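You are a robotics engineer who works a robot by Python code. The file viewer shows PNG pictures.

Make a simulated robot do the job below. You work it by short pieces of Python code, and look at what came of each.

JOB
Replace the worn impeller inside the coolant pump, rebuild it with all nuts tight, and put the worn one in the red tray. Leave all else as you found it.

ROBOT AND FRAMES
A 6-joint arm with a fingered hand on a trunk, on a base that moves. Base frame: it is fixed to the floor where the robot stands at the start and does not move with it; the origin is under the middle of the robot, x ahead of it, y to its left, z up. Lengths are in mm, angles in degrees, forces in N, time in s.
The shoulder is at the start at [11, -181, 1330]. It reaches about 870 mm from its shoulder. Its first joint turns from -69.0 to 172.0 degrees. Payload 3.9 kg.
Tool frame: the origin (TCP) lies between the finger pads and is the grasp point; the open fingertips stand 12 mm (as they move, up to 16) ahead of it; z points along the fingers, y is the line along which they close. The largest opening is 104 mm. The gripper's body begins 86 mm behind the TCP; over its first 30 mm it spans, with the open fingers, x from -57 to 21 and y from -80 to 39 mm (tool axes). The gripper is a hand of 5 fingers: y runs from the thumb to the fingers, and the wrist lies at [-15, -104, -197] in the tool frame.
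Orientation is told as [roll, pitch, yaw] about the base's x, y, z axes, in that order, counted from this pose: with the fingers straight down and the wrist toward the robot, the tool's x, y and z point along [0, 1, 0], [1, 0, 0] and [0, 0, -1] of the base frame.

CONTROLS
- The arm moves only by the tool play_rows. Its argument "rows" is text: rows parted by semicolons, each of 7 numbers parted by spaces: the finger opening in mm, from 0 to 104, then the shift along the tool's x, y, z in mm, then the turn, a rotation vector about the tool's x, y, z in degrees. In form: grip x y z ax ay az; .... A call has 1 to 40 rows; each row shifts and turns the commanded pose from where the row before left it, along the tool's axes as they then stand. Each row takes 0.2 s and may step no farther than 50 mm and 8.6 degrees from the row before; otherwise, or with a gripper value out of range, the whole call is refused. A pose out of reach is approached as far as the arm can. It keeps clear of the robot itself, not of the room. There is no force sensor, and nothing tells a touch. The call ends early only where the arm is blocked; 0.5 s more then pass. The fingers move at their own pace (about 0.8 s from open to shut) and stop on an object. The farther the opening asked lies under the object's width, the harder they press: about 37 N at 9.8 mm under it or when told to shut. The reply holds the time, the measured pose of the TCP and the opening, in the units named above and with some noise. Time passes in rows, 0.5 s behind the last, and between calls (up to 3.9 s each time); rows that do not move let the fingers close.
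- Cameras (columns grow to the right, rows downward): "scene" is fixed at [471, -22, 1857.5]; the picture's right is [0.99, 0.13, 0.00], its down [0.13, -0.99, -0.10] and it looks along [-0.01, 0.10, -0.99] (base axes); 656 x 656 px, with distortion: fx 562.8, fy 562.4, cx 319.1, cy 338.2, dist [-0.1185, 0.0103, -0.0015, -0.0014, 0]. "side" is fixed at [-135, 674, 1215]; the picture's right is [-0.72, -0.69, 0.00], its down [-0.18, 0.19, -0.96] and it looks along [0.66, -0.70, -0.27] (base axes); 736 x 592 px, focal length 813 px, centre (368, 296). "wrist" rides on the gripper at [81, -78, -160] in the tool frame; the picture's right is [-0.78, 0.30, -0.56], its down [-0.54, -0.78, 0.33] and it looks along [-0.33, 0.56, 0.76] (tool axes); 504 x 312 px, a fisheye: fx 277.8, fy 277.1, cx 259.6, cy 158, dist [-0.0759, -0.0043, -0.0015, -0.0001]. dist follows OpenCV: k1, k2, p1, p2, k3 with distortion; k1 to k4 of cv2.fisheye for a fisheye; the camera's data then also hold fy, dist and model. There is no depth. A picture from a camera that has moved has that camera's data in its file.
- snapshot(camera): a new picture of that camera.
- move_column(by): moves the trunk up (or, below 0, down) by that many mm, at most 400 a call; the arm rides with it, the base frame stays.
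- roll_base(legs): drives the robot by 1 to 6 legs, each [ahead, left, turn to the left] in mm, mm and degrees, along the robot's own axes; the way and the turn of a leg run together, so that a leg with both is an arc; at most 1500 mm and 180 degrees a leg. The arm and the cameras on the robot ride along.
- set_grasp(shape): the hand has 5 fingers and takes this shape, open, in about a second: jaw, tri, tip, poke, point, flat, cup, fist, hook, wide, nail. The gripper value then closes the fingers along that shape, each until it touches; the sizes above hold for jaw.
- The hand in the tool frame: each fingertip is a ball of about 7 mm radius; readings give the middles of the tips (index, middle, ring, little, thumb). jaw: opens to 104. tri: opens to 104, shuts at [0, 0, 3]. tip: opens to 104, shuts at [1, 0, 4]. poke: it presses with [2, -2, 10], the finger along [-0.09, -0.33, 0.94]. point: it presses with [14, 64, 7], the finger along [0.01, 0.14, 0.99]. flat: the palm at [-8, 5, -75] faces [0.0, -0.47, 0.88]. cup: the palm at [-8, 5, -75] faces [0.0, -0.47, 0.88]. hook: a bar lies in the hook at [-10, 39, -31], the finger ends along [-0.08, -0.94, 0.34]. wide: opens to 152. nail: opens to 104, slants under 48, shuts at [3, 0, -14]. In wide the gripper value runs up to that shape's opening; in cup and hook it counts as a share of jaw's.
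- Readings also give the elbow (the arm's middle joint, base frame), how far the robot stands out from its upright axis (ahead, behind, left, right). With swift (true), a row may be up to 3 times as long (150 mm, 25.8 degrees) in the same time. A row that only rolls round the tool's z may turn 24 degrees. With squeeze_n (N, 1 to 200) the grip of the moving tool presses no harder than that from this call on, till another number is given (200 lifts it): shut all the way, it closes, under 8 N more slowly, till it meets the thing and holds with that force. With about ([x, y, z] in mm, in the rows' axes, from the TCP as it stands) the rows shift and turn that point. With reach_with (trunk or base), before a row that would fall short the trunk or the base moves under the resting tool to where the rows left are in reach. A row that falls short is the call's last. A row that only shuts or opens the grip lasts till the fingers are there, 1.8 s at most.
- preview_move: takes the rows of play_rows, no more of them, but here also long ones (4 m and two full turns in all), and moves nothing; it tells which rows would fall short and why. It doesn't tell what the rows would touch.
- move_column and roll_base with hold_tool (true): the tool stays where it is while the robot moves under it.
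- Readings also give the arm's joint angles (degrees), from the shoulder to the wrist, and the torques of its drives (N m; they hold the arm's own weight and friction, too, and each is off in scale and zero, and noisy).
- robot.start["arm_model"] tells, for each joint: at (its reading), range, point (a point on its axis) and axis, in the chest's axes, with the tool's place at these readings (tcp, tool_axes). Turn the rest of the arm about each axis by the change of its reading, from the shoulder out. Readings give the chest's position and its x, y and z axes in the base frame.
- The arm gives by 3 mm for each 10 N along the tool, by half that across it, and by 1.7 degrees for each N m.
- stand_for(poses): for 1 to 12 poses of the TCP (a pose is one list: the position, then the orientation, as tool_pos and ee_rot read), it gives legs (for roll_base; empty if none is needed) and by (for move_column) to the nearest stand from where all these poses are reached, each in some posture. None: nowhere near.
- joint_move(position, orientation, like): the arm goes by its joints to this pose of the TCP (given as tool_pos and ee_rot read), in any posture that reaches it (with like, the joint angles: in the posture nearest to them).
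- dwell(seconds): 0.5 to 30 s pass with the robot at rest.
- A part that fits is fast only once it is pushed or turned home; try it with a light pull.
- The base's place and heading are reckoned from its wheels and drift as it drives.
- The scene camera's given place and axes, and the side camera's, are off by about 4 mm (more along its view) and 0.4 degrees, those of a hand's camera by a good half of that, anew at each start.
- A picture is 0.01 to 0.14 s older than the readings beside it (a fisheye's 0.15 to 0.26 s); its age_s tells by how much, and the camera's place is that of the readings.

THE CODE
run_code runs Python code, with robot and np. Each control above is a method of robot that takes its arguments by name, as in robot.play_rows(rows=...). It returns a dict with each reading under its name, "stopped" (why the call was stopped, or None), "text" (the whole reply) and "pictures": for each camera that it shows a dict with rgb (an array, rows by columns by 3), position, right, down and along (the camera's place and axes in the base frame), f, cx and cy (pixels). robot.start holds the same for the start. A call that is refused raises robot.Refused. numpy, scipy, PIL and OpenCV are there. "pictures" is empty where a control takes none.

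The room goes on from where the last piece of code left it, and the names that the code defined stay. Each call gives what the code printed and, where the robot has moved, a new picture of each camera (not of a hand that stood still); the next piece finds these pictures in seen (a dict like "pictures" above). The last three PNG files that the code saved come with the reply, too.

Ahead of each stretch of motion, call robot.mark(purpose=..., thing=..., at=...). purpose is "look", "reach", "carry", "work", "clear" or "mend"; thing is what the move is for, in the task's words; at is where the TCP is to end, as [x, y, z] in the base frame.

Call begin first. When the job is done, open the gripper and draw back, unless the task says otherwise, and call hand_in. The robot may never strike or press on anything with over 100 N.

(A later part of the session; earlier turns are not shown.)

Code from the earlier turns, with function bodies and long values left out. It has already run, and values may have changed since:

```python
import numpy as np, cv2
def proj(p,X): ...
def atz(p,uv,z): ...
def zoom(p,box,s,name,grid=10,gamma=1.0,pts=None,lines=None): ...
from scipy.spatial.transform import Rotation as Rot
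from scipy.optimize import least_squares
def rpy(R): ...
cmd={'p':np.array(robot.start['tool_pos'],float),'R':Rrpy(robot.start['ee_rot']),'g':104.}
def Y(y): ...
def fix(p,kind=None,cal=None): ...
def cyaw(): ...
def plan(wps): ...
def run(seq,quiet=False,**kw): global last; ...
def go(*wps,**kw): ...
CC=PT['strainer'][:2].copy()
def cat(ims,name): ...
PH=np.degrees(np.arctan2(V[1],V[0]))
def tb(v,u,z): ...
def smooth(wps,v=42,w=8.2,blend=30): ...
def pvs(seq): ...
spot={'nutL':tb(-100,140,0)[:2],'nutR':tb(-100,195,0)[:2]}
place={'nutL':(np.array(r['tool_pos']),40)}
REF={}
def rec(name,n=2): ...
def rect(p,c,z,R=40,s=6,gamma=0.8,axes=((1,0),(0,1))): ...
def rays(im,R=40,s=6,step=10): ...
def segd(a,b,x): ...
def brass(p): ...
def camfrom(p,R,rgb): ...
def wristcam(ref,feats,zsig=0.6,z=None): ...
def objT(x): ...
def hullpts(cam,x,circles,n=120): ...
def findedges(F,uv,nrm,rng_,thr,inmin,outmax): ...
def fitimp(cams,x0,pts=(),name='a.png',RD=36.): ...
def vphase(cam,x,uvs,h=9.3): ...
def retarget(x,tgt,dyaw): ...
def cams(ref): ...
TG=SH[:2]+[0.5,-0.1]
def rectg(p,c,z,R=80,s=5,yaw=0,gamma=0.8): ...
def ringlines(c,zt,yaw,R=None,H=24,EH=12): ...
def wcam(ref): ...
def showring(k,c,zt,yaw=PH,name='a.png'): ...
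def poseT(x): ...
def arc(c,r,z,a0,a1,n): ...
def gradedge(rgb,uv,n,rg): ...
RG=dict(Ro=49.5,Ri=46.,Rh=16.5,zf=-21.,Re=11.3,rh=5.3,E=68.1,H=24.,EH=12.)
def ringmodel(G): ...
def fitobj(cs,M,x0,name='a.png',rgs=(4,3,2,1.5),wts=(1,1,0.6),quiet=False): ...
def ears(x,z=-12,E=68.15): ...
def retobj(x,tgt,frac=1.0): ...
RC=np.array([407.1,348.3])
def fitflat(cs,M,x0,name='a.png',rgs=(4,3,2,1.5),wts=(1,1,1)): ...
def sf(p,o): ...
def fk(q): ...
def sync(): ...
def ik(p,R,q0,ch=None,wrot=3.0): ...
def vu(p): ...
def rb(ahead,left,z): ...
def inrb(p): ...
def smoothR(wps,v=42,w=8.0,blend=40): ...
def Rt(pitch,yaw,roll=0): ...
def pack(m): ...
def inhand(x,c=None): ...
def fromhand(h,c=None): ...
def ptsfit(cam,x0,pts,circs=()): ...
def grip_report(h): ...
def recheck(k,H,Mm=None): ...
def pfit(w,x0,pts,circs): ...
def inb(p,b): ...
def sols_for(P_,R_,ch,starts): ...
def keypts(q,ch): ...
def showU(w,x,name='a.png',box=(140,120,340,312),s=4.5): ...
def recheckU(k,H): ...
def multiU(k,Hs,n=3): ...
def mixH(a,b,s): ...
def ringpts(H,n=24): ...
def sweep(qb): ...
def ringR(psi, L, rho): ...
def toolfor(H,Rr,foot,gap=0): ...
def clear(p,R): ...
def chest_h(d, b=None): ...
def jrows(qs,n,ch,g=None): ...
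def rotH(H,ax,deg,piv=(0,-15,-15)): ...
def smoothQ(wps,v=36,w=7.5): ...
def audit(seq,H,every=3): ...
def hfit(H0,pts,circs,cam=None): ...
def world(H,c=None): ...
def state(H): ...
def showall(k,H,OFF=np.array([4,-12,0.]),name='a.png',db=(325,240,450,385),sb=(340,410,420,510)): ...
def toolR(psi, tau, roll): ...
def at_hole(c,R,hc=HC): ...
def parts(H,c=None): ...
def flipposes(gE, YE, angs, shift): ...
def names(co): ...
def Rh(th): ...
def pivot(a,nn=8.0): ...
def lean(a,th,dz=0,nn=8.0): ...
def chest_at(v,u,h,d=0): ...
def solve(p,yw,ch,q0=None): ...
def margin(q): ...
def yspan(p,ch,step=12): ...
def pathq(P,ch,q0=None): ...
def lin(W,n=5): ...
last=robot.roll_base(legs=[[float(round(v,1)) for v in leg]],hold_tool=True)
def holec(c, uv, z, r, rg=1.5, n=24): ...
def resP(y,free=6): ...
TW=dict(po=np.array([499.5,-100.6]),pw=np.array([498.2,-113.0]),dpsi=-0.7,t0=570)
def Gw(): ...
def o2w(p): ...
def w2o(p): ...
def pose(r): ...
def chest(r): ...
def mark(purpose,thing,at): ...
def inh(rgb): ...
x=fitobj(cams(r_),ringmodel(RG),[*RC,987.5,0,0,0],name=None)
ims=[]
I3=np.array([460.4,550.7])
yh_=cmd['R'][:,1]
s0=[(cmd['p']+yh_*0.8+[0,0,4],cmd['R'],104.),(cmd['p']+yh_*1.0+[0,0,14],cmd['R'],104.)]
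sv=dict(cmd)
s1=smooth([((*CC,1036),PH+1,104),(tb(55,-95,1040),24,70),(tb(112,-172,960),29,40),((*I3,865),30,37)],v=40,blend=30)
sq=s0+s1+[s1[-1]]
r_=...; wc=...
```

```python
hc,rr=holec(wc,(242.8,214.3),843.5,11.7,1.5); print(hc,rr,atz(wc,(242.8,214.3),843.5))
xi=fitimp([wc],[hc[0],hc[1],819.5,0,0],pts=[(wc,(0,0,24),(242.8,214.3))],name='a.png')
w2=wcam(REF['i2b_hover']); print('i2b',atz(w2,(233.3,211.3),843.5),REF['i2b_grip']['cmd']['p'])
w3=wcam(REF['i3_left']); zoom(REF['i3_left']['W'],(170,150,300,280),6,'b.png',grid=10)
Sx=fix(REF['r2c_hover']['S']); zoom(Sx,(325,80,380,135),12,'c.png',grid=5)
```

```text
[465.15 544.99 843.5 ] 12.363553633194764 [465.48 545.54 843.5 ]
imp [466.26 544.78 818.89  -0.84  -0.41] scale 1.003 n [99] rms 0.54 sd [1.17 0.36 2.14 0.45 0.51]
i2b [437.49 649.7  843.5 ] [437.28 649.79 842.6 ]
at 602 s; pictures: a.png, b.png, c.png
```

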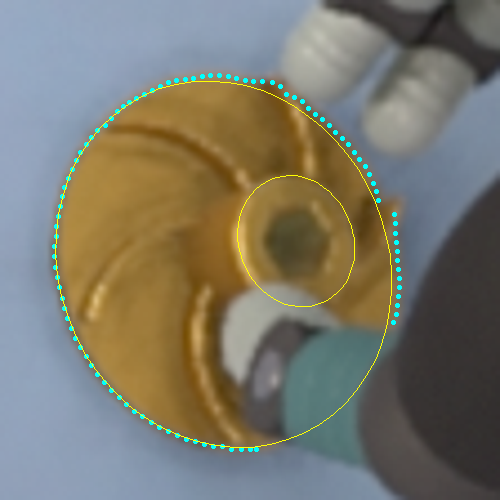

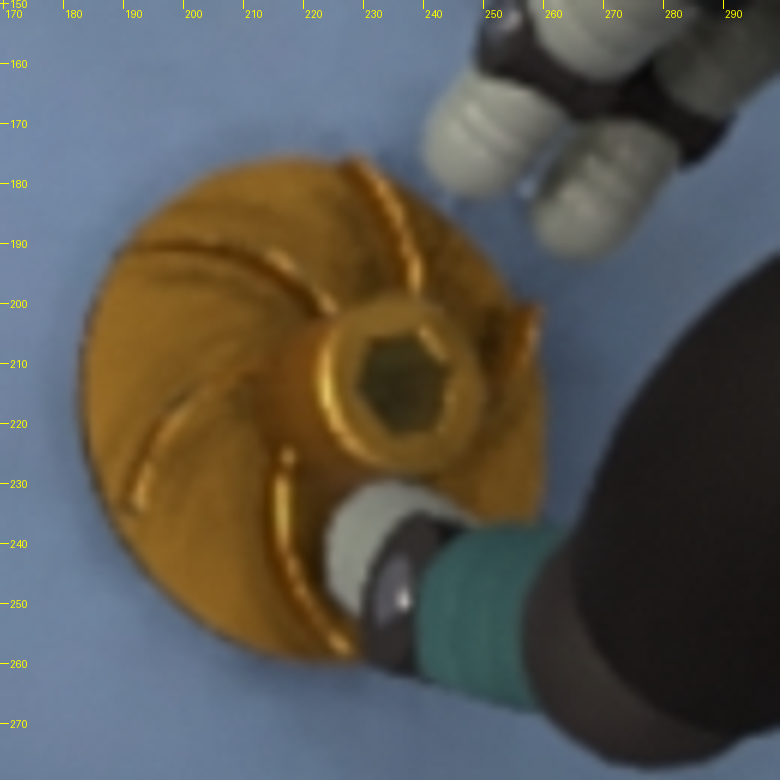

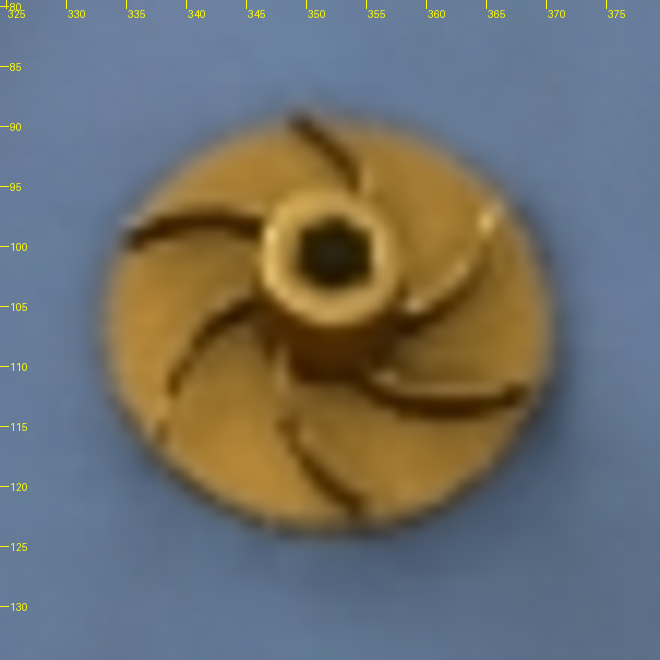

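```python
print('i3_left',atz(w3,(236.8,213.8),843.5),'scene',atz(Sx,(352.2,100.7),843.5))
g3=np.array([465.0,545.9,842.6]); mark('reach','top impeller',g3)
go(([g3[0],g3[1],853],30,37,12),(g3,30,37,6),(None,),(None,None,10),squeeze_n=12)
r_=rec('i3b_grip',2); print(last['fingertips'])
cat([zoom(REF[k]['W'],(180,140,310,270),6,None,grid=10) for k in ('i3b_grip','i2b_grip')],'a.png')
```

```text
i3_left [461.36 548.46 843.5 ] scene [462.73 548.14 843.5 ]
t 604.2 pos [466.01 545.73 842.2 ] err [ 1.01 -0.17 -0.4 ] rot [-0.2, -0.3, 30.8] rerr [-0.02 -0.36 -0.15] w 17.8 chestz 1351.6 stop None
[[10.0, 15.0, 3.7], [-8.1, 14.4, 2.7], [-25.4, -7.0, -59.9], [-35.3, -7.1, -66.4], [-0.3, -18.2, 3.4]]
at 604 s; pictures: scene, wrist, side, a.png
```

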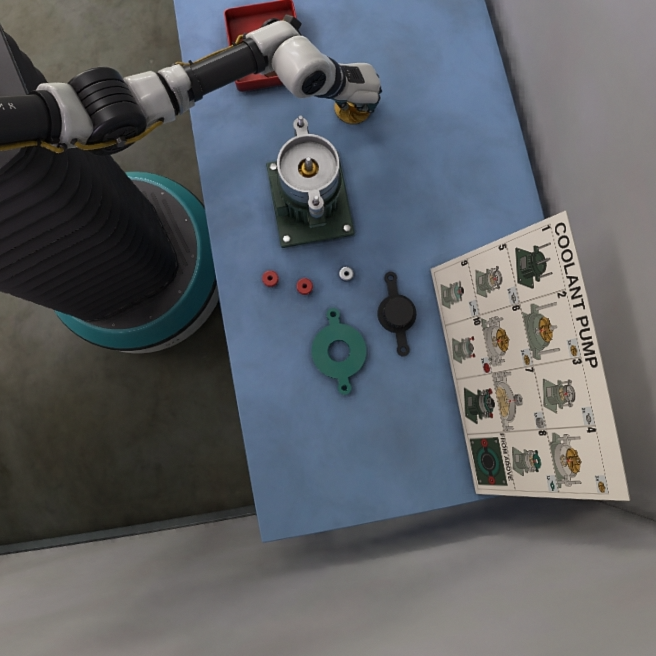

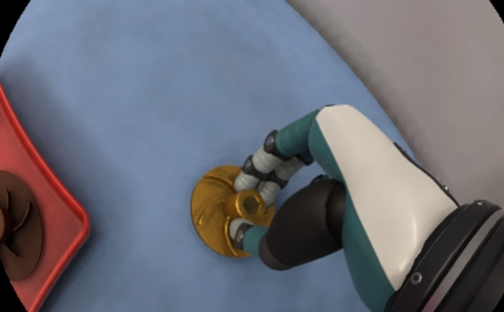

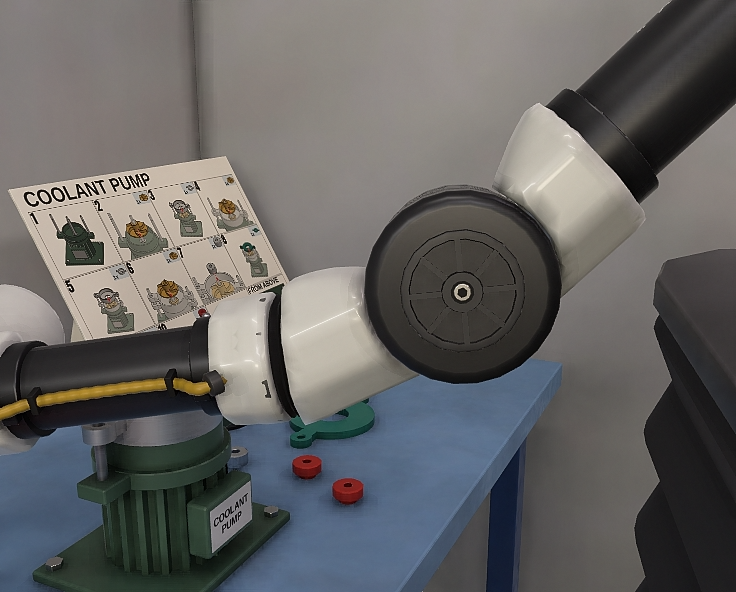

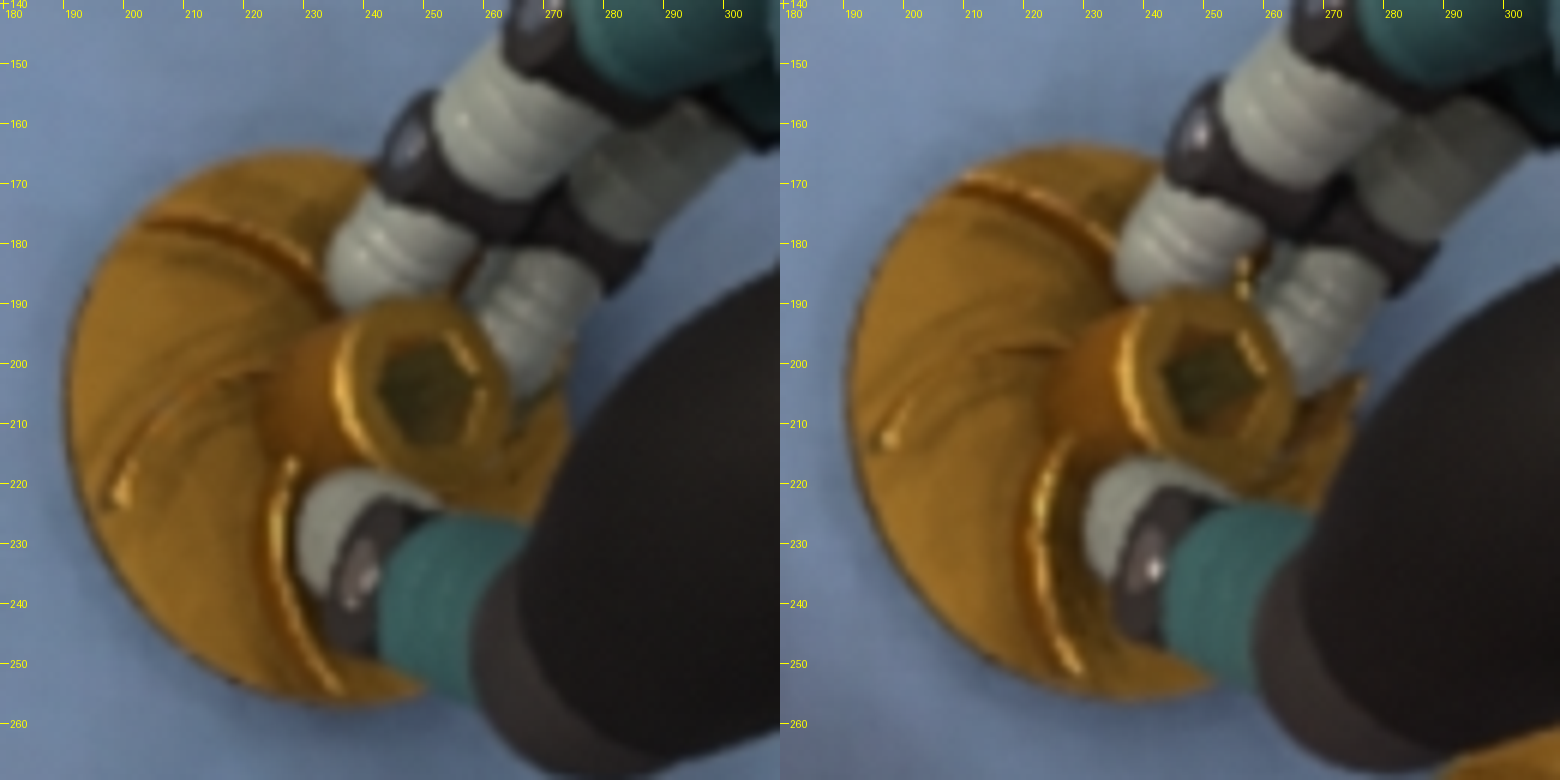

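```python
mark('carry','top impeller',[*TG,992])
s0=plan([(cmd['p']+[0,0,8],None,None,4)])
sv=dict(cmd); cmd['p']=s0[-1][0]
s1=smooth([((g3[0],g3[1],930),28),(tb(85,-135,1046),24),((*TG,1048),21.5),((*TG,1033),21.5)],v=32,blend=28); cmd.update(sv)
sq=s0+s1+[s1[-1]]
print([vu(p).astype(int).tolist() for p,R,g in sq])
if pvs(sq):
    run(sq); r_=rec('i3b_over',2); print(last['fingertips'])
    x=fitimp(cams(r_),[407,348,1010,0,0])
    print('no wrist'); x2=fitimp(cams(r_)[:2],x,name=None)
    cat([zoom(r_['D'],(105,290,215,380),7,None,grid=10),zoom(r_['W'],(180,150,290,270),6,None,grid=10)],'b.png')
```

```text
[[118, -169, 847], [118, -169, 851], [118, -169, 866], [118, -169, 897], [116, -167, 927], [110, -161, 956], [102, -153, 985], [94, -145, 1013], [84, -132, 1038], [68, -108, 1046], [52, -82, 1047], [36, -56, 1047], [19, -30, 1048], [3, -4, 1045], [1, 0, 1033], [1, 0, 1033]]
16 every row is in reach
t 607.8 pos [ 408.01  346.86 1031.7 ] err [ 0.36 -1.34 -1.3 ] rot [0.0, -0.2, 22.7] rerr [ 0.07 -0.19  0.25] w 18.2 chestz 1350.9 stop None
[[10.0, 15.0, 3.7], [-8.9, 13.6, 3.3], [-25.3, -4.7, -65.2], [-36.6, -4.7, -70.7], [-0.1, -16.0, 1.6]]
imp [ 408.94  348.06 1008.4    -1.53   -0.88] scale 0.991 n [90, 45, 78] rms 1.25 sd [0.14 0.1  0.12 0.22 0.23]
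no wrist
imp [ 407.02  348.89 1008.78   -1.34   -0.42] scale 0.99 n [91, 48] rms 0.71 sd [0.22 0.14 0.1  0.2  0.22]
at 608 s; pictures: scene, wrist, side, a.png, b.png
```

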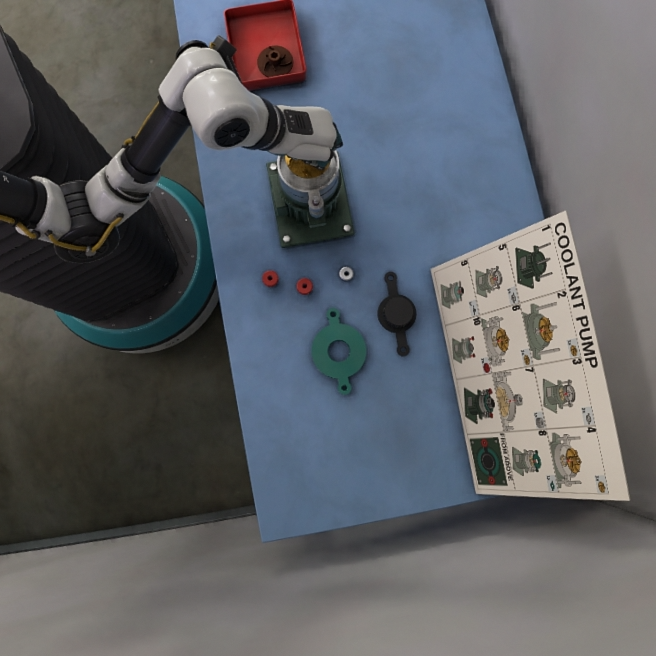

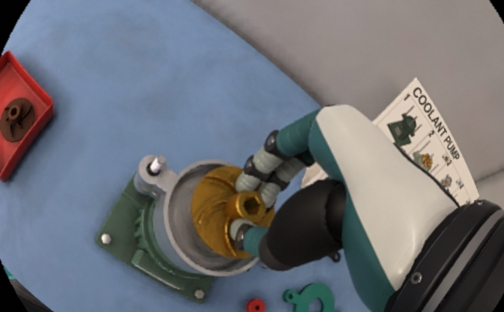

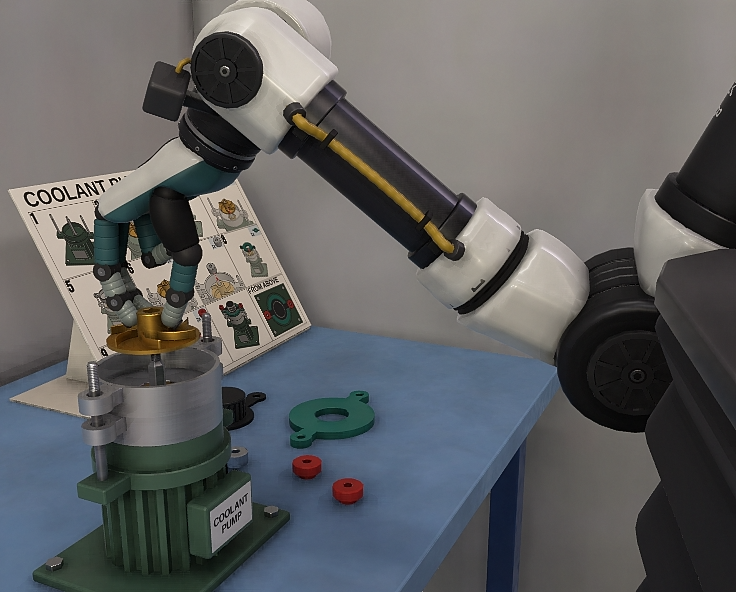

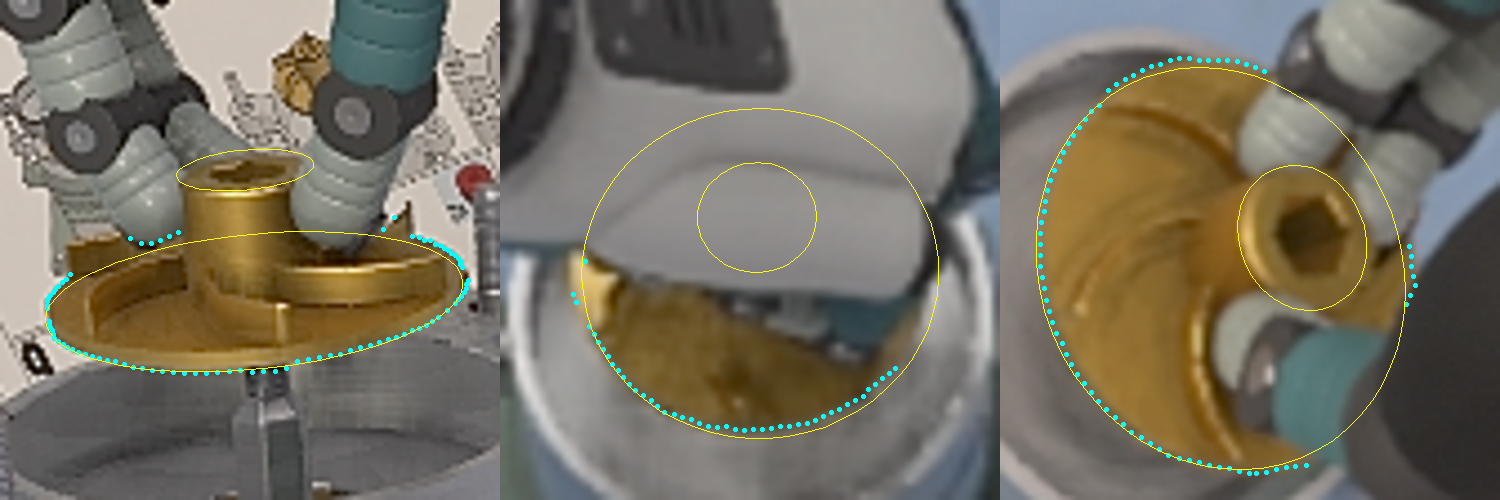

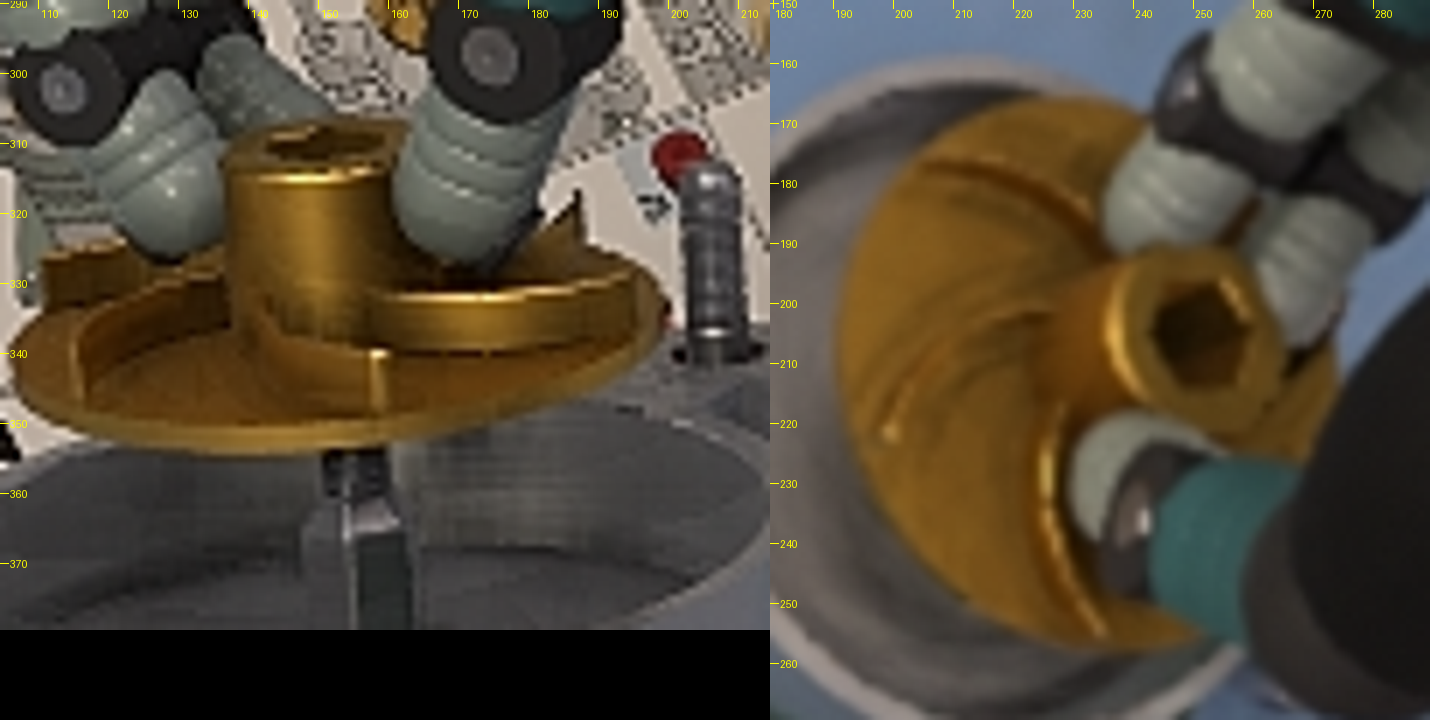

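```python
print('now',vphase(fix(r_['D']),x2,[(158.5,340.0)]))
for k,z,uv in (('i2b_hex',981,(161.3,370.5)),('i3_25',993,(165.5,357.5)),('i3_up',1007,None),('i2b_stub',994,None),('in_hex',985,None)):
    print(k); xa=fitimp(cams(REF[k]),[407,348,z,0,0],name=None); xb=fitimp(cams(REF[k])[:2],xa,name=None)
    if uv: print(vphase(fix(REF[k]['D']),xa,[uv]))
cat([zoom(REF[k]['W'],(85,140,225,310),5.5,None,grid=10) for k in ('i3b_over','i3_up')],'a.png')
cat([zoom(REF[k]['D'],(105,290,215,380),7,None,grid=10) for k in ('i3b_over','i3_up')],'b.png')
```

```text
now [(np.float64(35.7), np.float64(35.0), np.float64(10.4))]
i2b_hex
imp [407.27 348.45 983.26   0.32   0.1 ] scale 0.996 n [90, 41, 77] rms 0.75 sd [0.11 0.07 0.11 0.18 0.24]
imp [407.55 347.98 983.01   0.02   0.06] scale 0.988 n [91, 41] rms 0.65 sd [0.23 0.14 0.12 0.2  0.26]
[(np.float64(35.7), np.float64(35.0), np.float64(10.5))]
i3_25
imp [408.58 346.94 992.46  -0.43   0.05] scale 1.002 n [84, 56, 76] rms 1.08 sd [0.12 0.09 0.11 0.23 0.24]
imp [409.11 346.73 992.13  -0.78  -0.15] scale 0.986 n [84, 57] rms 0.83 sd [0.2  0.14 0.11 0.21 0.25]
[(np.float64(41.1), np.float64(35.0), np.float64(10.8))]
i3_up
imp [ 408.2   347.09 1007.66   -0.08    0.19] scale 0.998 n [86, 58, 78] rms 0.79 sd [0.1  0.08 0.1  0.19 0.22]
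imp [ 408.83  346.73 1007.58   -0.53   -0.46] scale 0.989 n [89, 58] rms 0.76 sd [0.18 0.13 0.1  0.2  0.23]
i2b_stub
imp [407.86 348.49 995.62  -0.16   0.6 ] scale 1.0 n [85, 40, 70] rms 1.01 sd [0.13 0.08 0.12 0.21 0.23]
imp [408.09 347.65 995.48  -0.49   0.32] scale 0.992 n [88, 42] rms 0.86 sd [0.25 0.17 0.12 0.21 0.25]
in_hex
imp [406.97 348.82 982.73   3.85  -0.57] scale 1.008 n [97, 65, 64] rms 1.2 sd [0.11 0.11 0.1  0.17 0.21]
imp [407.15 348.19 982.64   3.49  -0.79] scale 1.0 n [98, 67] rms 0.99 sd [0.19 0.13 0.1  0.17 0.22]
at 608 s; pictures: a.png, b.png
```

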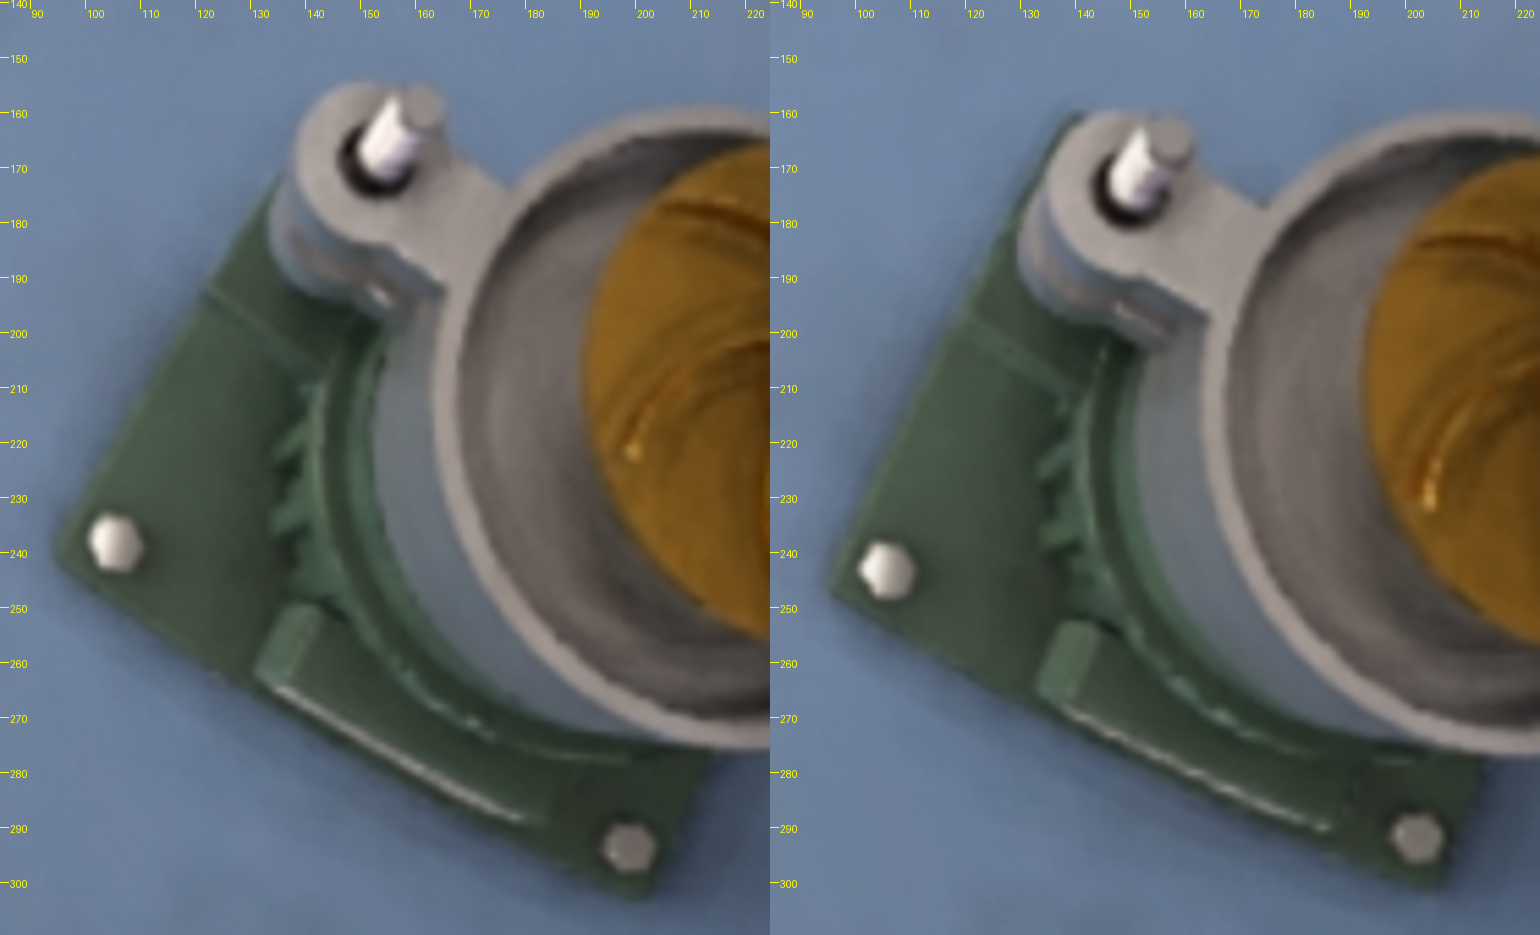

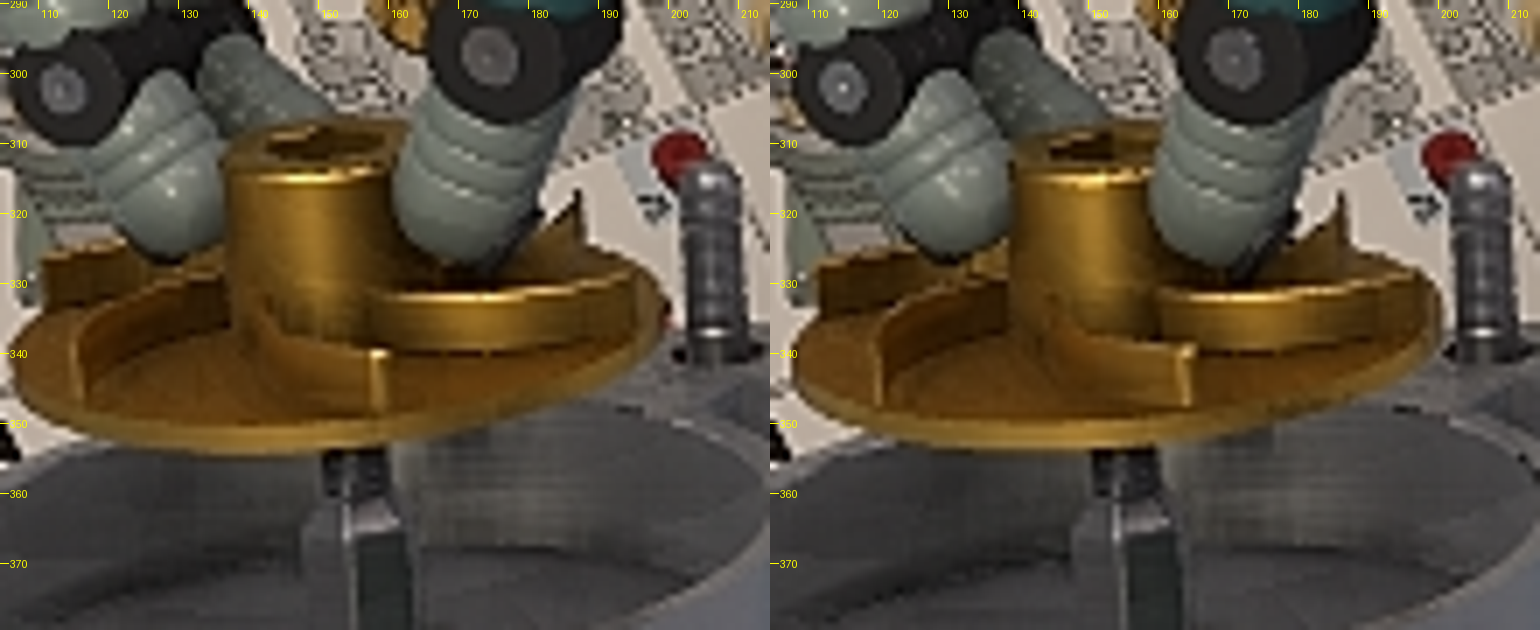

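```python
wr=wcam(REF['i3_up'])
P3=np.array([atz(wr,(157.0,165.4),1011.7),atz(wr,(105.9,243.2),836),atz(wr,(202.3,291.9),836),atz(wr,(150.0,173.8),987.3)]); print(P3)
UV=np.array([(160.8,158.8),(105.6,238.2),(199.0,293.5),(152.8,168.7)])
def pnp(P3,UV,c=None,sig=(3,3,1.0,0.2,0.2,0.6)):
    c=cmd if c is None else c
    def res(y):
        cam=camfrom(c['p']+y[:3],Rot.from_rotvec(np.radians(y[3:6])).as_matrix()@c['R'],None); return np.r_[(proj(cam,P3)-UV).ravel()/0.4,y/np.array(sig)]
    s=least_squares(res,np.zeros(6)); print('pnp',np.round(s.x,2),'res',np.round(s.fun[:-6],1),'sd',np.round(np.sqrt(np.diag(np.linalg.inv(s.jac.T@s.jac))),2)); return s.x
y=pnp(P3,UV)
cs2=cams(r_); cs2[2]=camfrom(cmd['p']+y[:3],Rot.from_rotvec(np.radians(y[3:6])).as_matrix()@cmd['R'],r_['W']['rgb'])
x=fitimp(cs2,x2,name='a.png')
```

```text
[[ 383.7   412.76 1011.7 ]
 [ 329.1   398.3   836.  ]
 [ 375.83  262.32  836.  ]
 [ 384.6   413.37  987.3 ]]
pnp [-2.25 -0.1  -0.93  0.17 -0.16  0.74] res [-0.9  1.3 -0.4 -0.2  0.1 -0.8  1.  -0.8] sd [0.49 0.28 0.81 0.13 0.15 0.25]
imp [ 406.7   348.74 1008.82   -1.16   -0.14] scale 0.994 n [91, 48, 77] rms 0.96 sd [0.11 0.09 0.1  0.19 0.21]
at 608 s; pictures: a.png
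```

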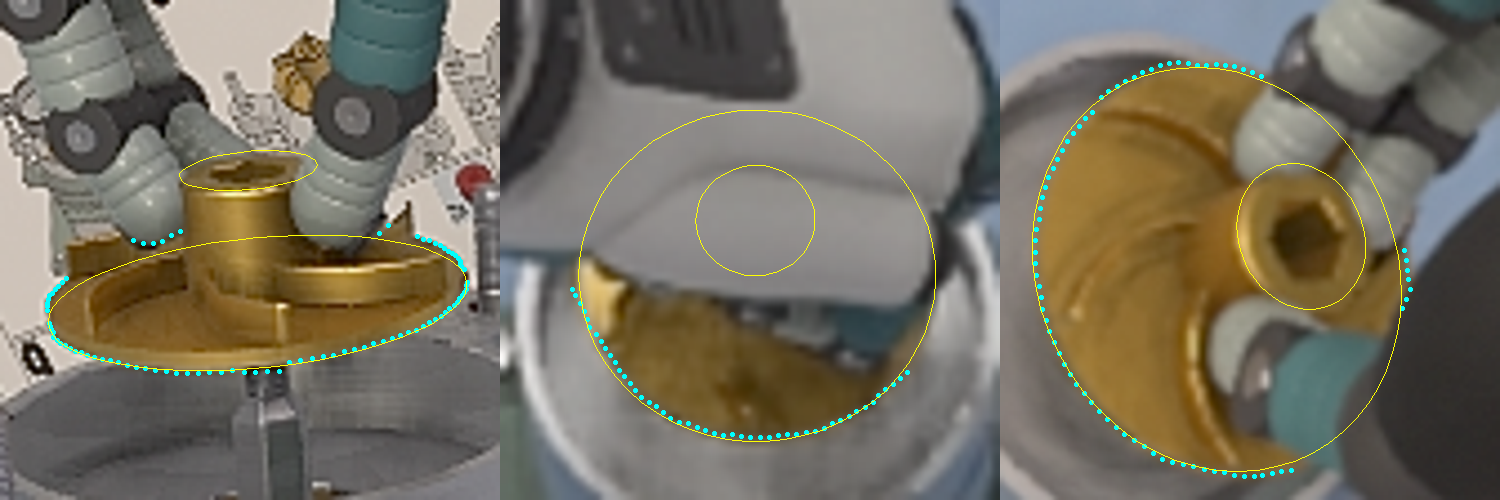

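```python
cmd['p']=cmd['p']+[-1.9,0.1,0]; cmd['R']=Rot.from_rotvec([0,0,np.radians(0.65)]).as_matrix()@cmd['R']
TW.update(po=np.array(last['tool_pos'][:2]),pw=np.array([405.7,347.6]),dpsi=-0.45)
p1,R1=retarget(x,[407.4,348.35,1005.5],-0.4); print(p1,rpy(R1))
go((p1,R1,None,3.5),(p1-[0,0,10],None,None,4),(None,))
r_=rec('i3b_stub',2); x=fitimp(cams(r_),[407.4,348.3,995.5,0,0]); x2=fitimp(cams(r_)[:2],x,name=None); print(last['fingertips'])
cat([zoom(REF[k]['D'],(105,310,215,400),7,None,grid=10) for k in ('i3b_stub','i2b_stub')],'b.png')
```

```text
[ 406.5   347.42 1029.67] [ 1.13 -0.31 21.75]
t 609.1 pos [ 404.49  346.91 1018.9 ] err [-2.01 -0.51 -0.77] rot [1.1, -0.3, 22.1] rerr [-0.03 -0.   -0.1 ] w 18.2 chestz 1350.4 stop None
imp [407.96 348.26 995.68  -0.59  -0.29] scale 0.996 n [89, 42, 74] rms 1.1 sd [0.13 0.1  0.11 0.21 0.25]
imp [407.82 348.36 995.6   -0.84  -0.22] scale 0.989 n [88, 42] rms 0.82 sd [0.24 0.17 0.12 0.22 0.26]
[[10.0, 15.0, 3.7], [-8.9, 13.6, 3.3], [-25.3, -4.7, -65.2], [-36.6, -4.7, -70.7], [-0.1, -16.0, 1.6]]
at 609 s; pictures: scene, wrist, side, a.png, b.png
```

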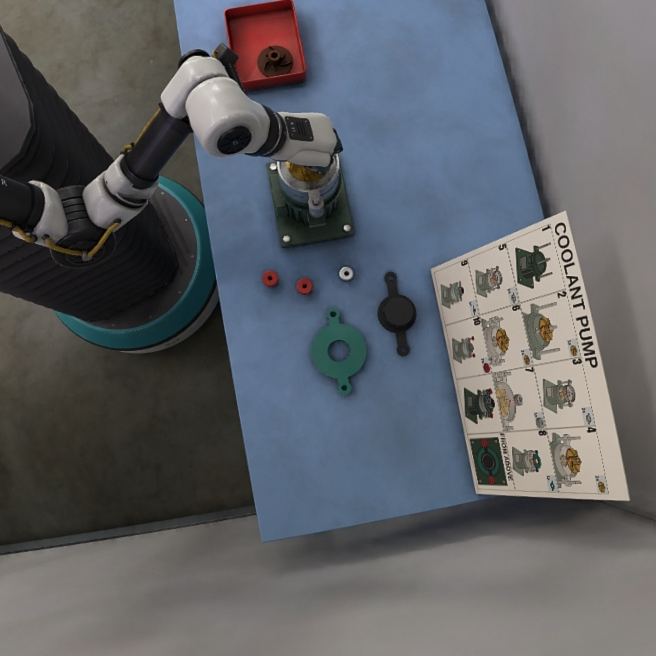

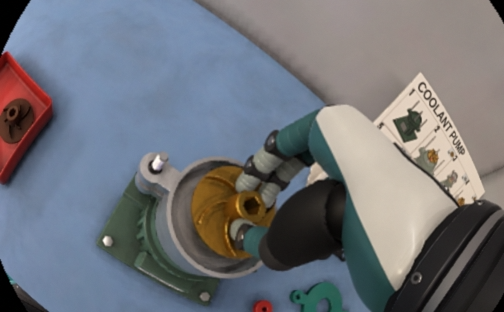

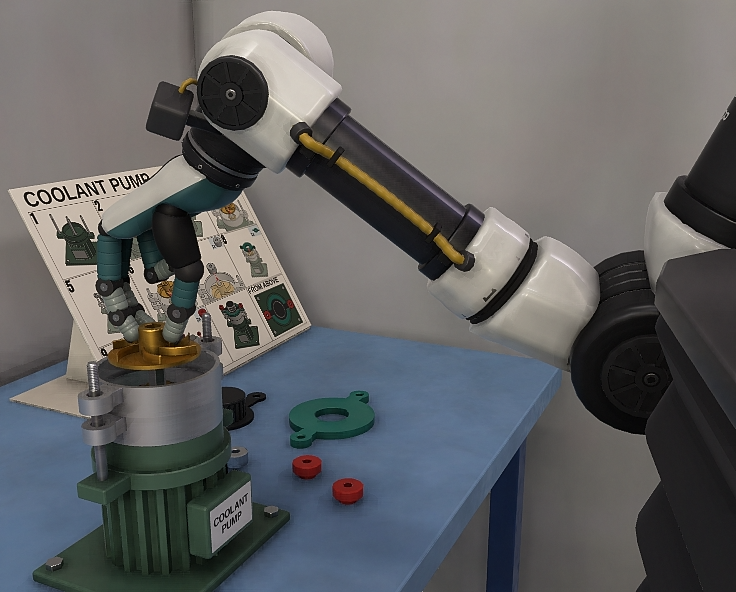

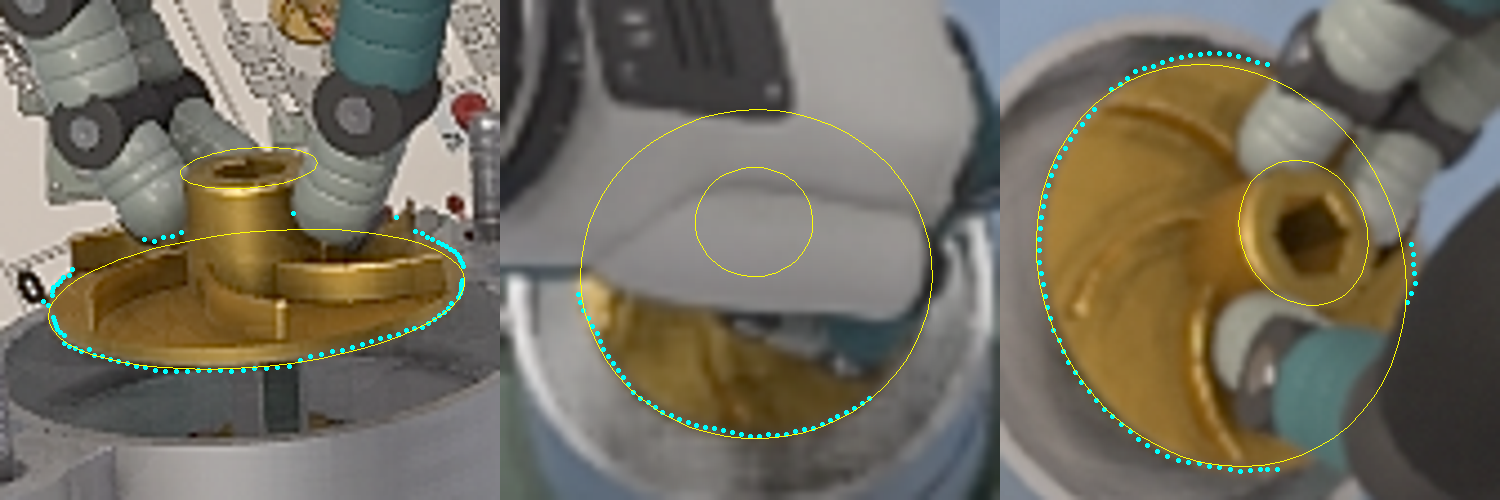

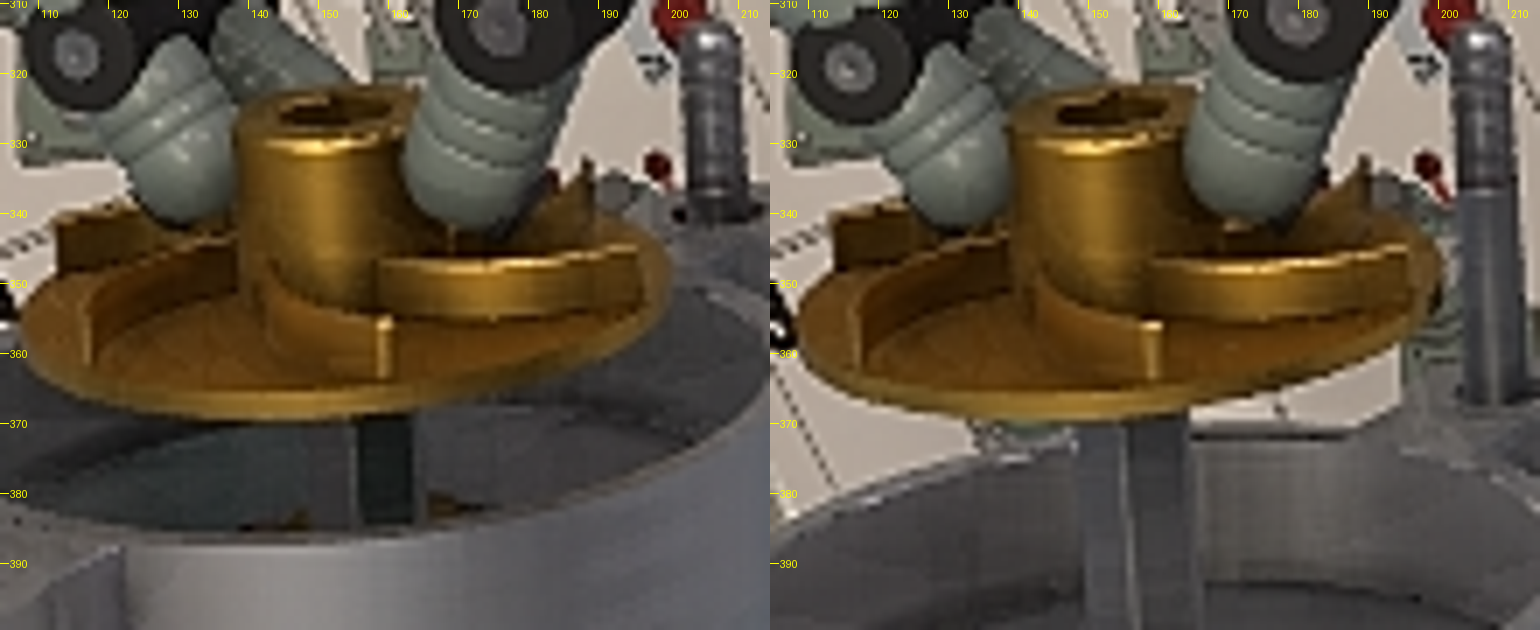

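```python
go((cmd['p']+[-0.3,0,-13],None,None,2.7),(None,))
r_=rec('i3b_hex',1); x=fitimp(cams(r_),[407.4,348.3,982.7,0,0]); print(last['fingertips'],last['joint torques'])
cat([zoom(REF[k]['W'],(180,150,290,270),6,None,grid=10) for k in ('i3b_hex','i3b_stub')],'b.png')
```

```text
t 610.4 pos [ 406.09  346.3  1006.5 ] err [-0.11 -1.13 -0.17] rot [1.1, -0.3, 22.1] rerr [-0.03 -0.   -0.1 ] w 18.2 chestz 1350.4 stop None
imp [407.76 347.73 983.65  -0.72  -0.53] scale 1.01 n [81, 41, 75] rms 1.21 sd [0.13 0.09 0.12 0.21 0.28]
[[10.0, 15.0, 3.7], [-8.9, 13.6, 3.3], [-25.3, -4.7, -65.2], [-36.6, -4.7, -70.7], [-0.1, -16.0, 1.6]] [11.56, 3.25, 0.54, 7.18, -0.96, 1.12, 0.05]
at 610 s; pictures: scene, wrist, side, a.png, b.png
```

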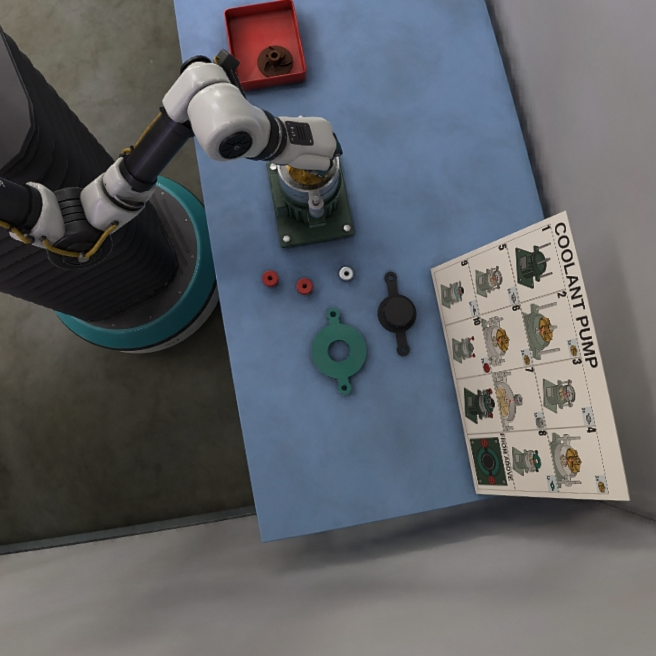

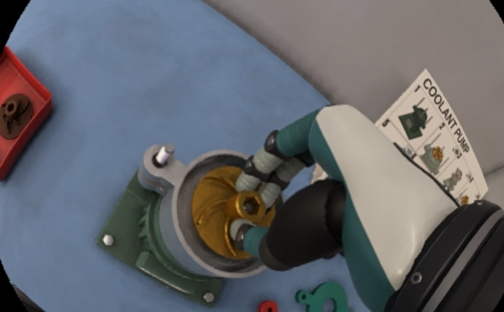

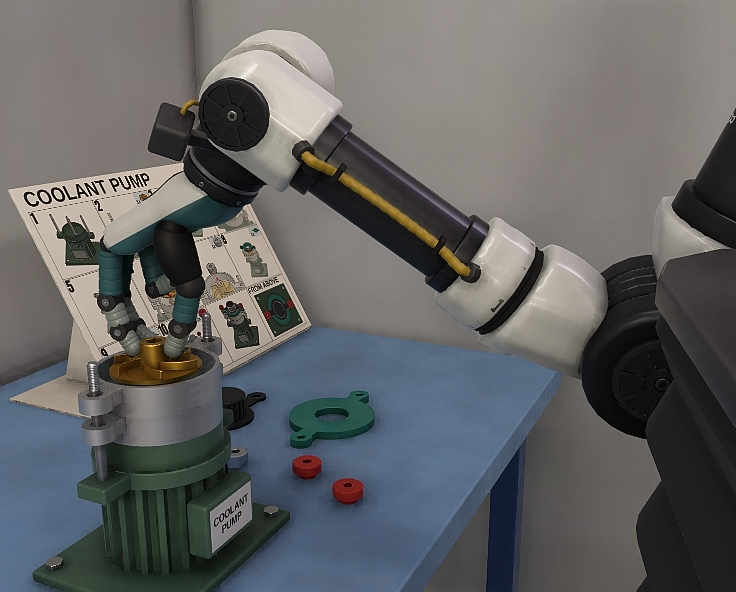

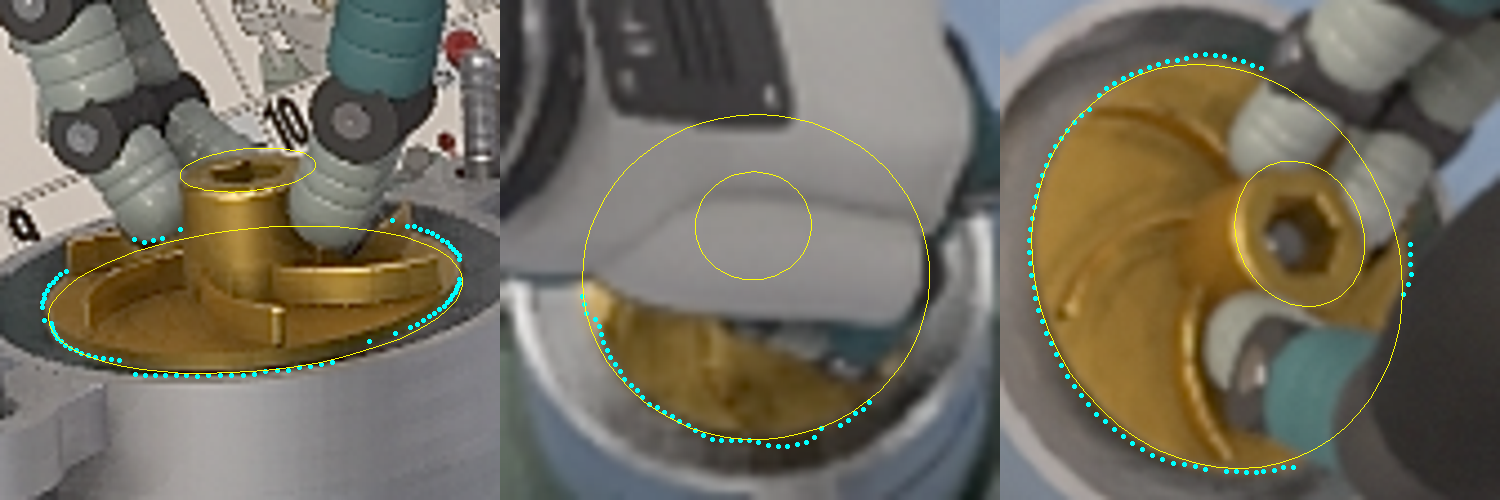

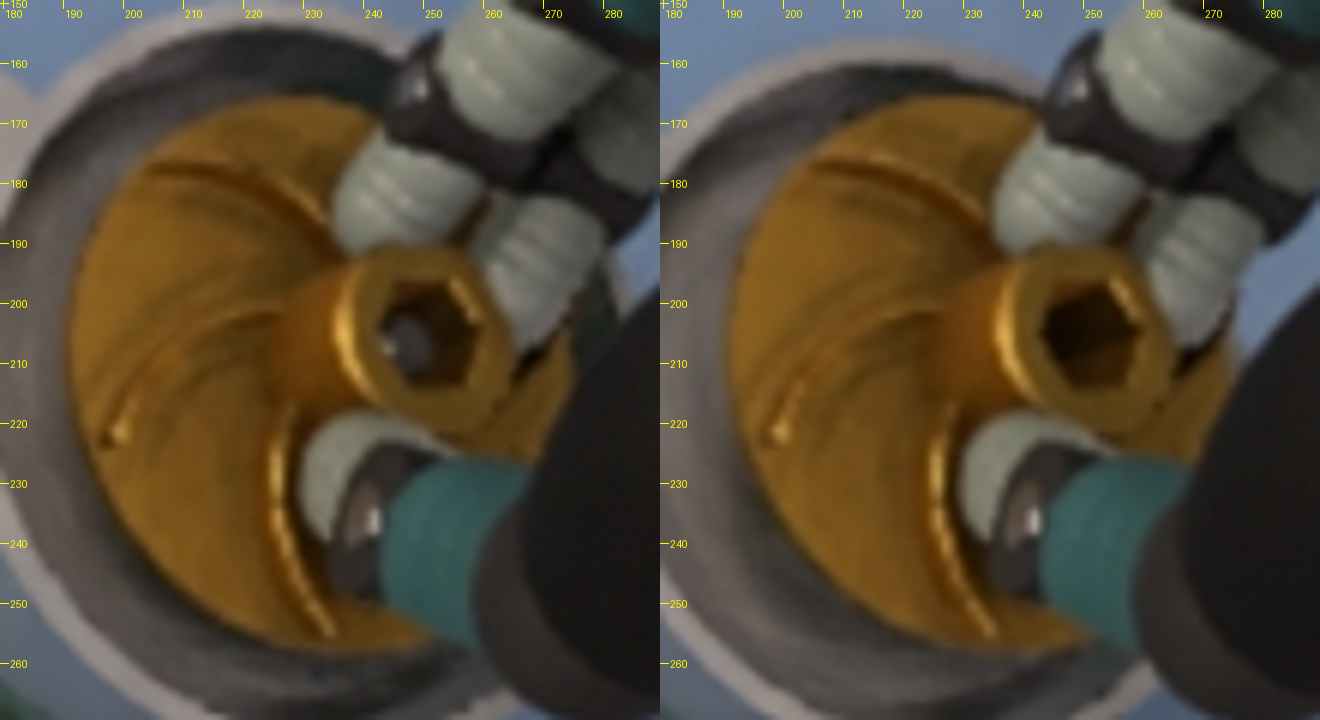

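```python
go((cmd['p']+[0,0.1,-15.0],None,None,4),(None,),(None,None,37))
r_=rec('i3b_seat',2); print(last['fingertips'])
cat([zoom(REF[k]['D'],(105,320,215,400),7,None,grid=10) for k in ('i3b_seat','i3_hover')],'b.png')
for k in ['sn_hover','sn_grip','sn_1','sn_up','sn_set']:
    r=REF[k]['r']; c=REF[k]['cmd']; print(k,np.round(c['p'],1),np.round(rpy(c['R']),1),c['g'],r['tool_pos'],r['width'],[r['fingertips'][i] for i in (0,1,4)])
cat([zoom(REF[k]['D'],(105,300,215,400),4.4,None,grid=10) for k in ('sn_hover','sn_grip','sn_1','sn_up')],'a.png')
cat([zoom(REF[k]['W'],(195,160,295,260),4.8,None,grid=10) for k in ('sn_hover','sn_grip','sn_up','sn_set')],'c.png')
```

```text
t 612.9 pos [405.5 347.2 991.2] err [-0.7  -0.32 -0.47] rot [1.1, -0.3, 22.1] rerr [-0.03 -0.   -0.1 ] w 37.9 chestz 1350.4 stop None
[[7.9, 26.7, 4.3], [-9.2, 26.3, 3.7], [-24.9, -5.8, -56.6], [-37.3, -8.1, -63.2], [-0.7, -27.2, 3.8]]
sn_hover [ 407.1  348.2 1024. ] [  0.   0. -50.] 40.0 [407.5, 347.9, 1026.8] 40.9 [[8.4, 26.1, 4.0], [-10.1, 27.6, 3.7], [-0.1, -28.1, 2.6]]
sn_grip [ 406.3  348.4 1004.3] [  0.   0. -52.] 10.0 [406.4, 350.0, 1005.2] 16.6 [[7.9, 15.7, 2.5], [-10.1, 14.7, 2.5], [-0.7, -16.3, 2.7]]
sn_1 [ 406.3  348.4 1004.9] [  0.   0. 128.] 10.0 [406.8, 348.4, 1006.0] 16.6 [[8.0, 14.9, 3.7], [-10.1, 14.7, 2.5], [-0.7, -16.3, 2.7]]
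sn_up [ 406.3  348.4 1024.1] [  0.   0. 128.] 10.0 [407.0, 346.7, 1024.9] 15.9 [[8.8, 14.8, 4.1], [-7.6, 15.3, 3.5], [-1.3, -16.8, 2.0]]
sn_set [494.4 214.  833.3] [ 0.  0. 60.] 10.0 [493.6, 213.8, 833.0] 15.6 [[7.9, 14.1, 3.9], [-7.3, 13.6, 3.9], [-1.0, -17.2, 2.2]]
at 613 s; pictures: scene, wrist, side, b.png, a.png, c.png
```

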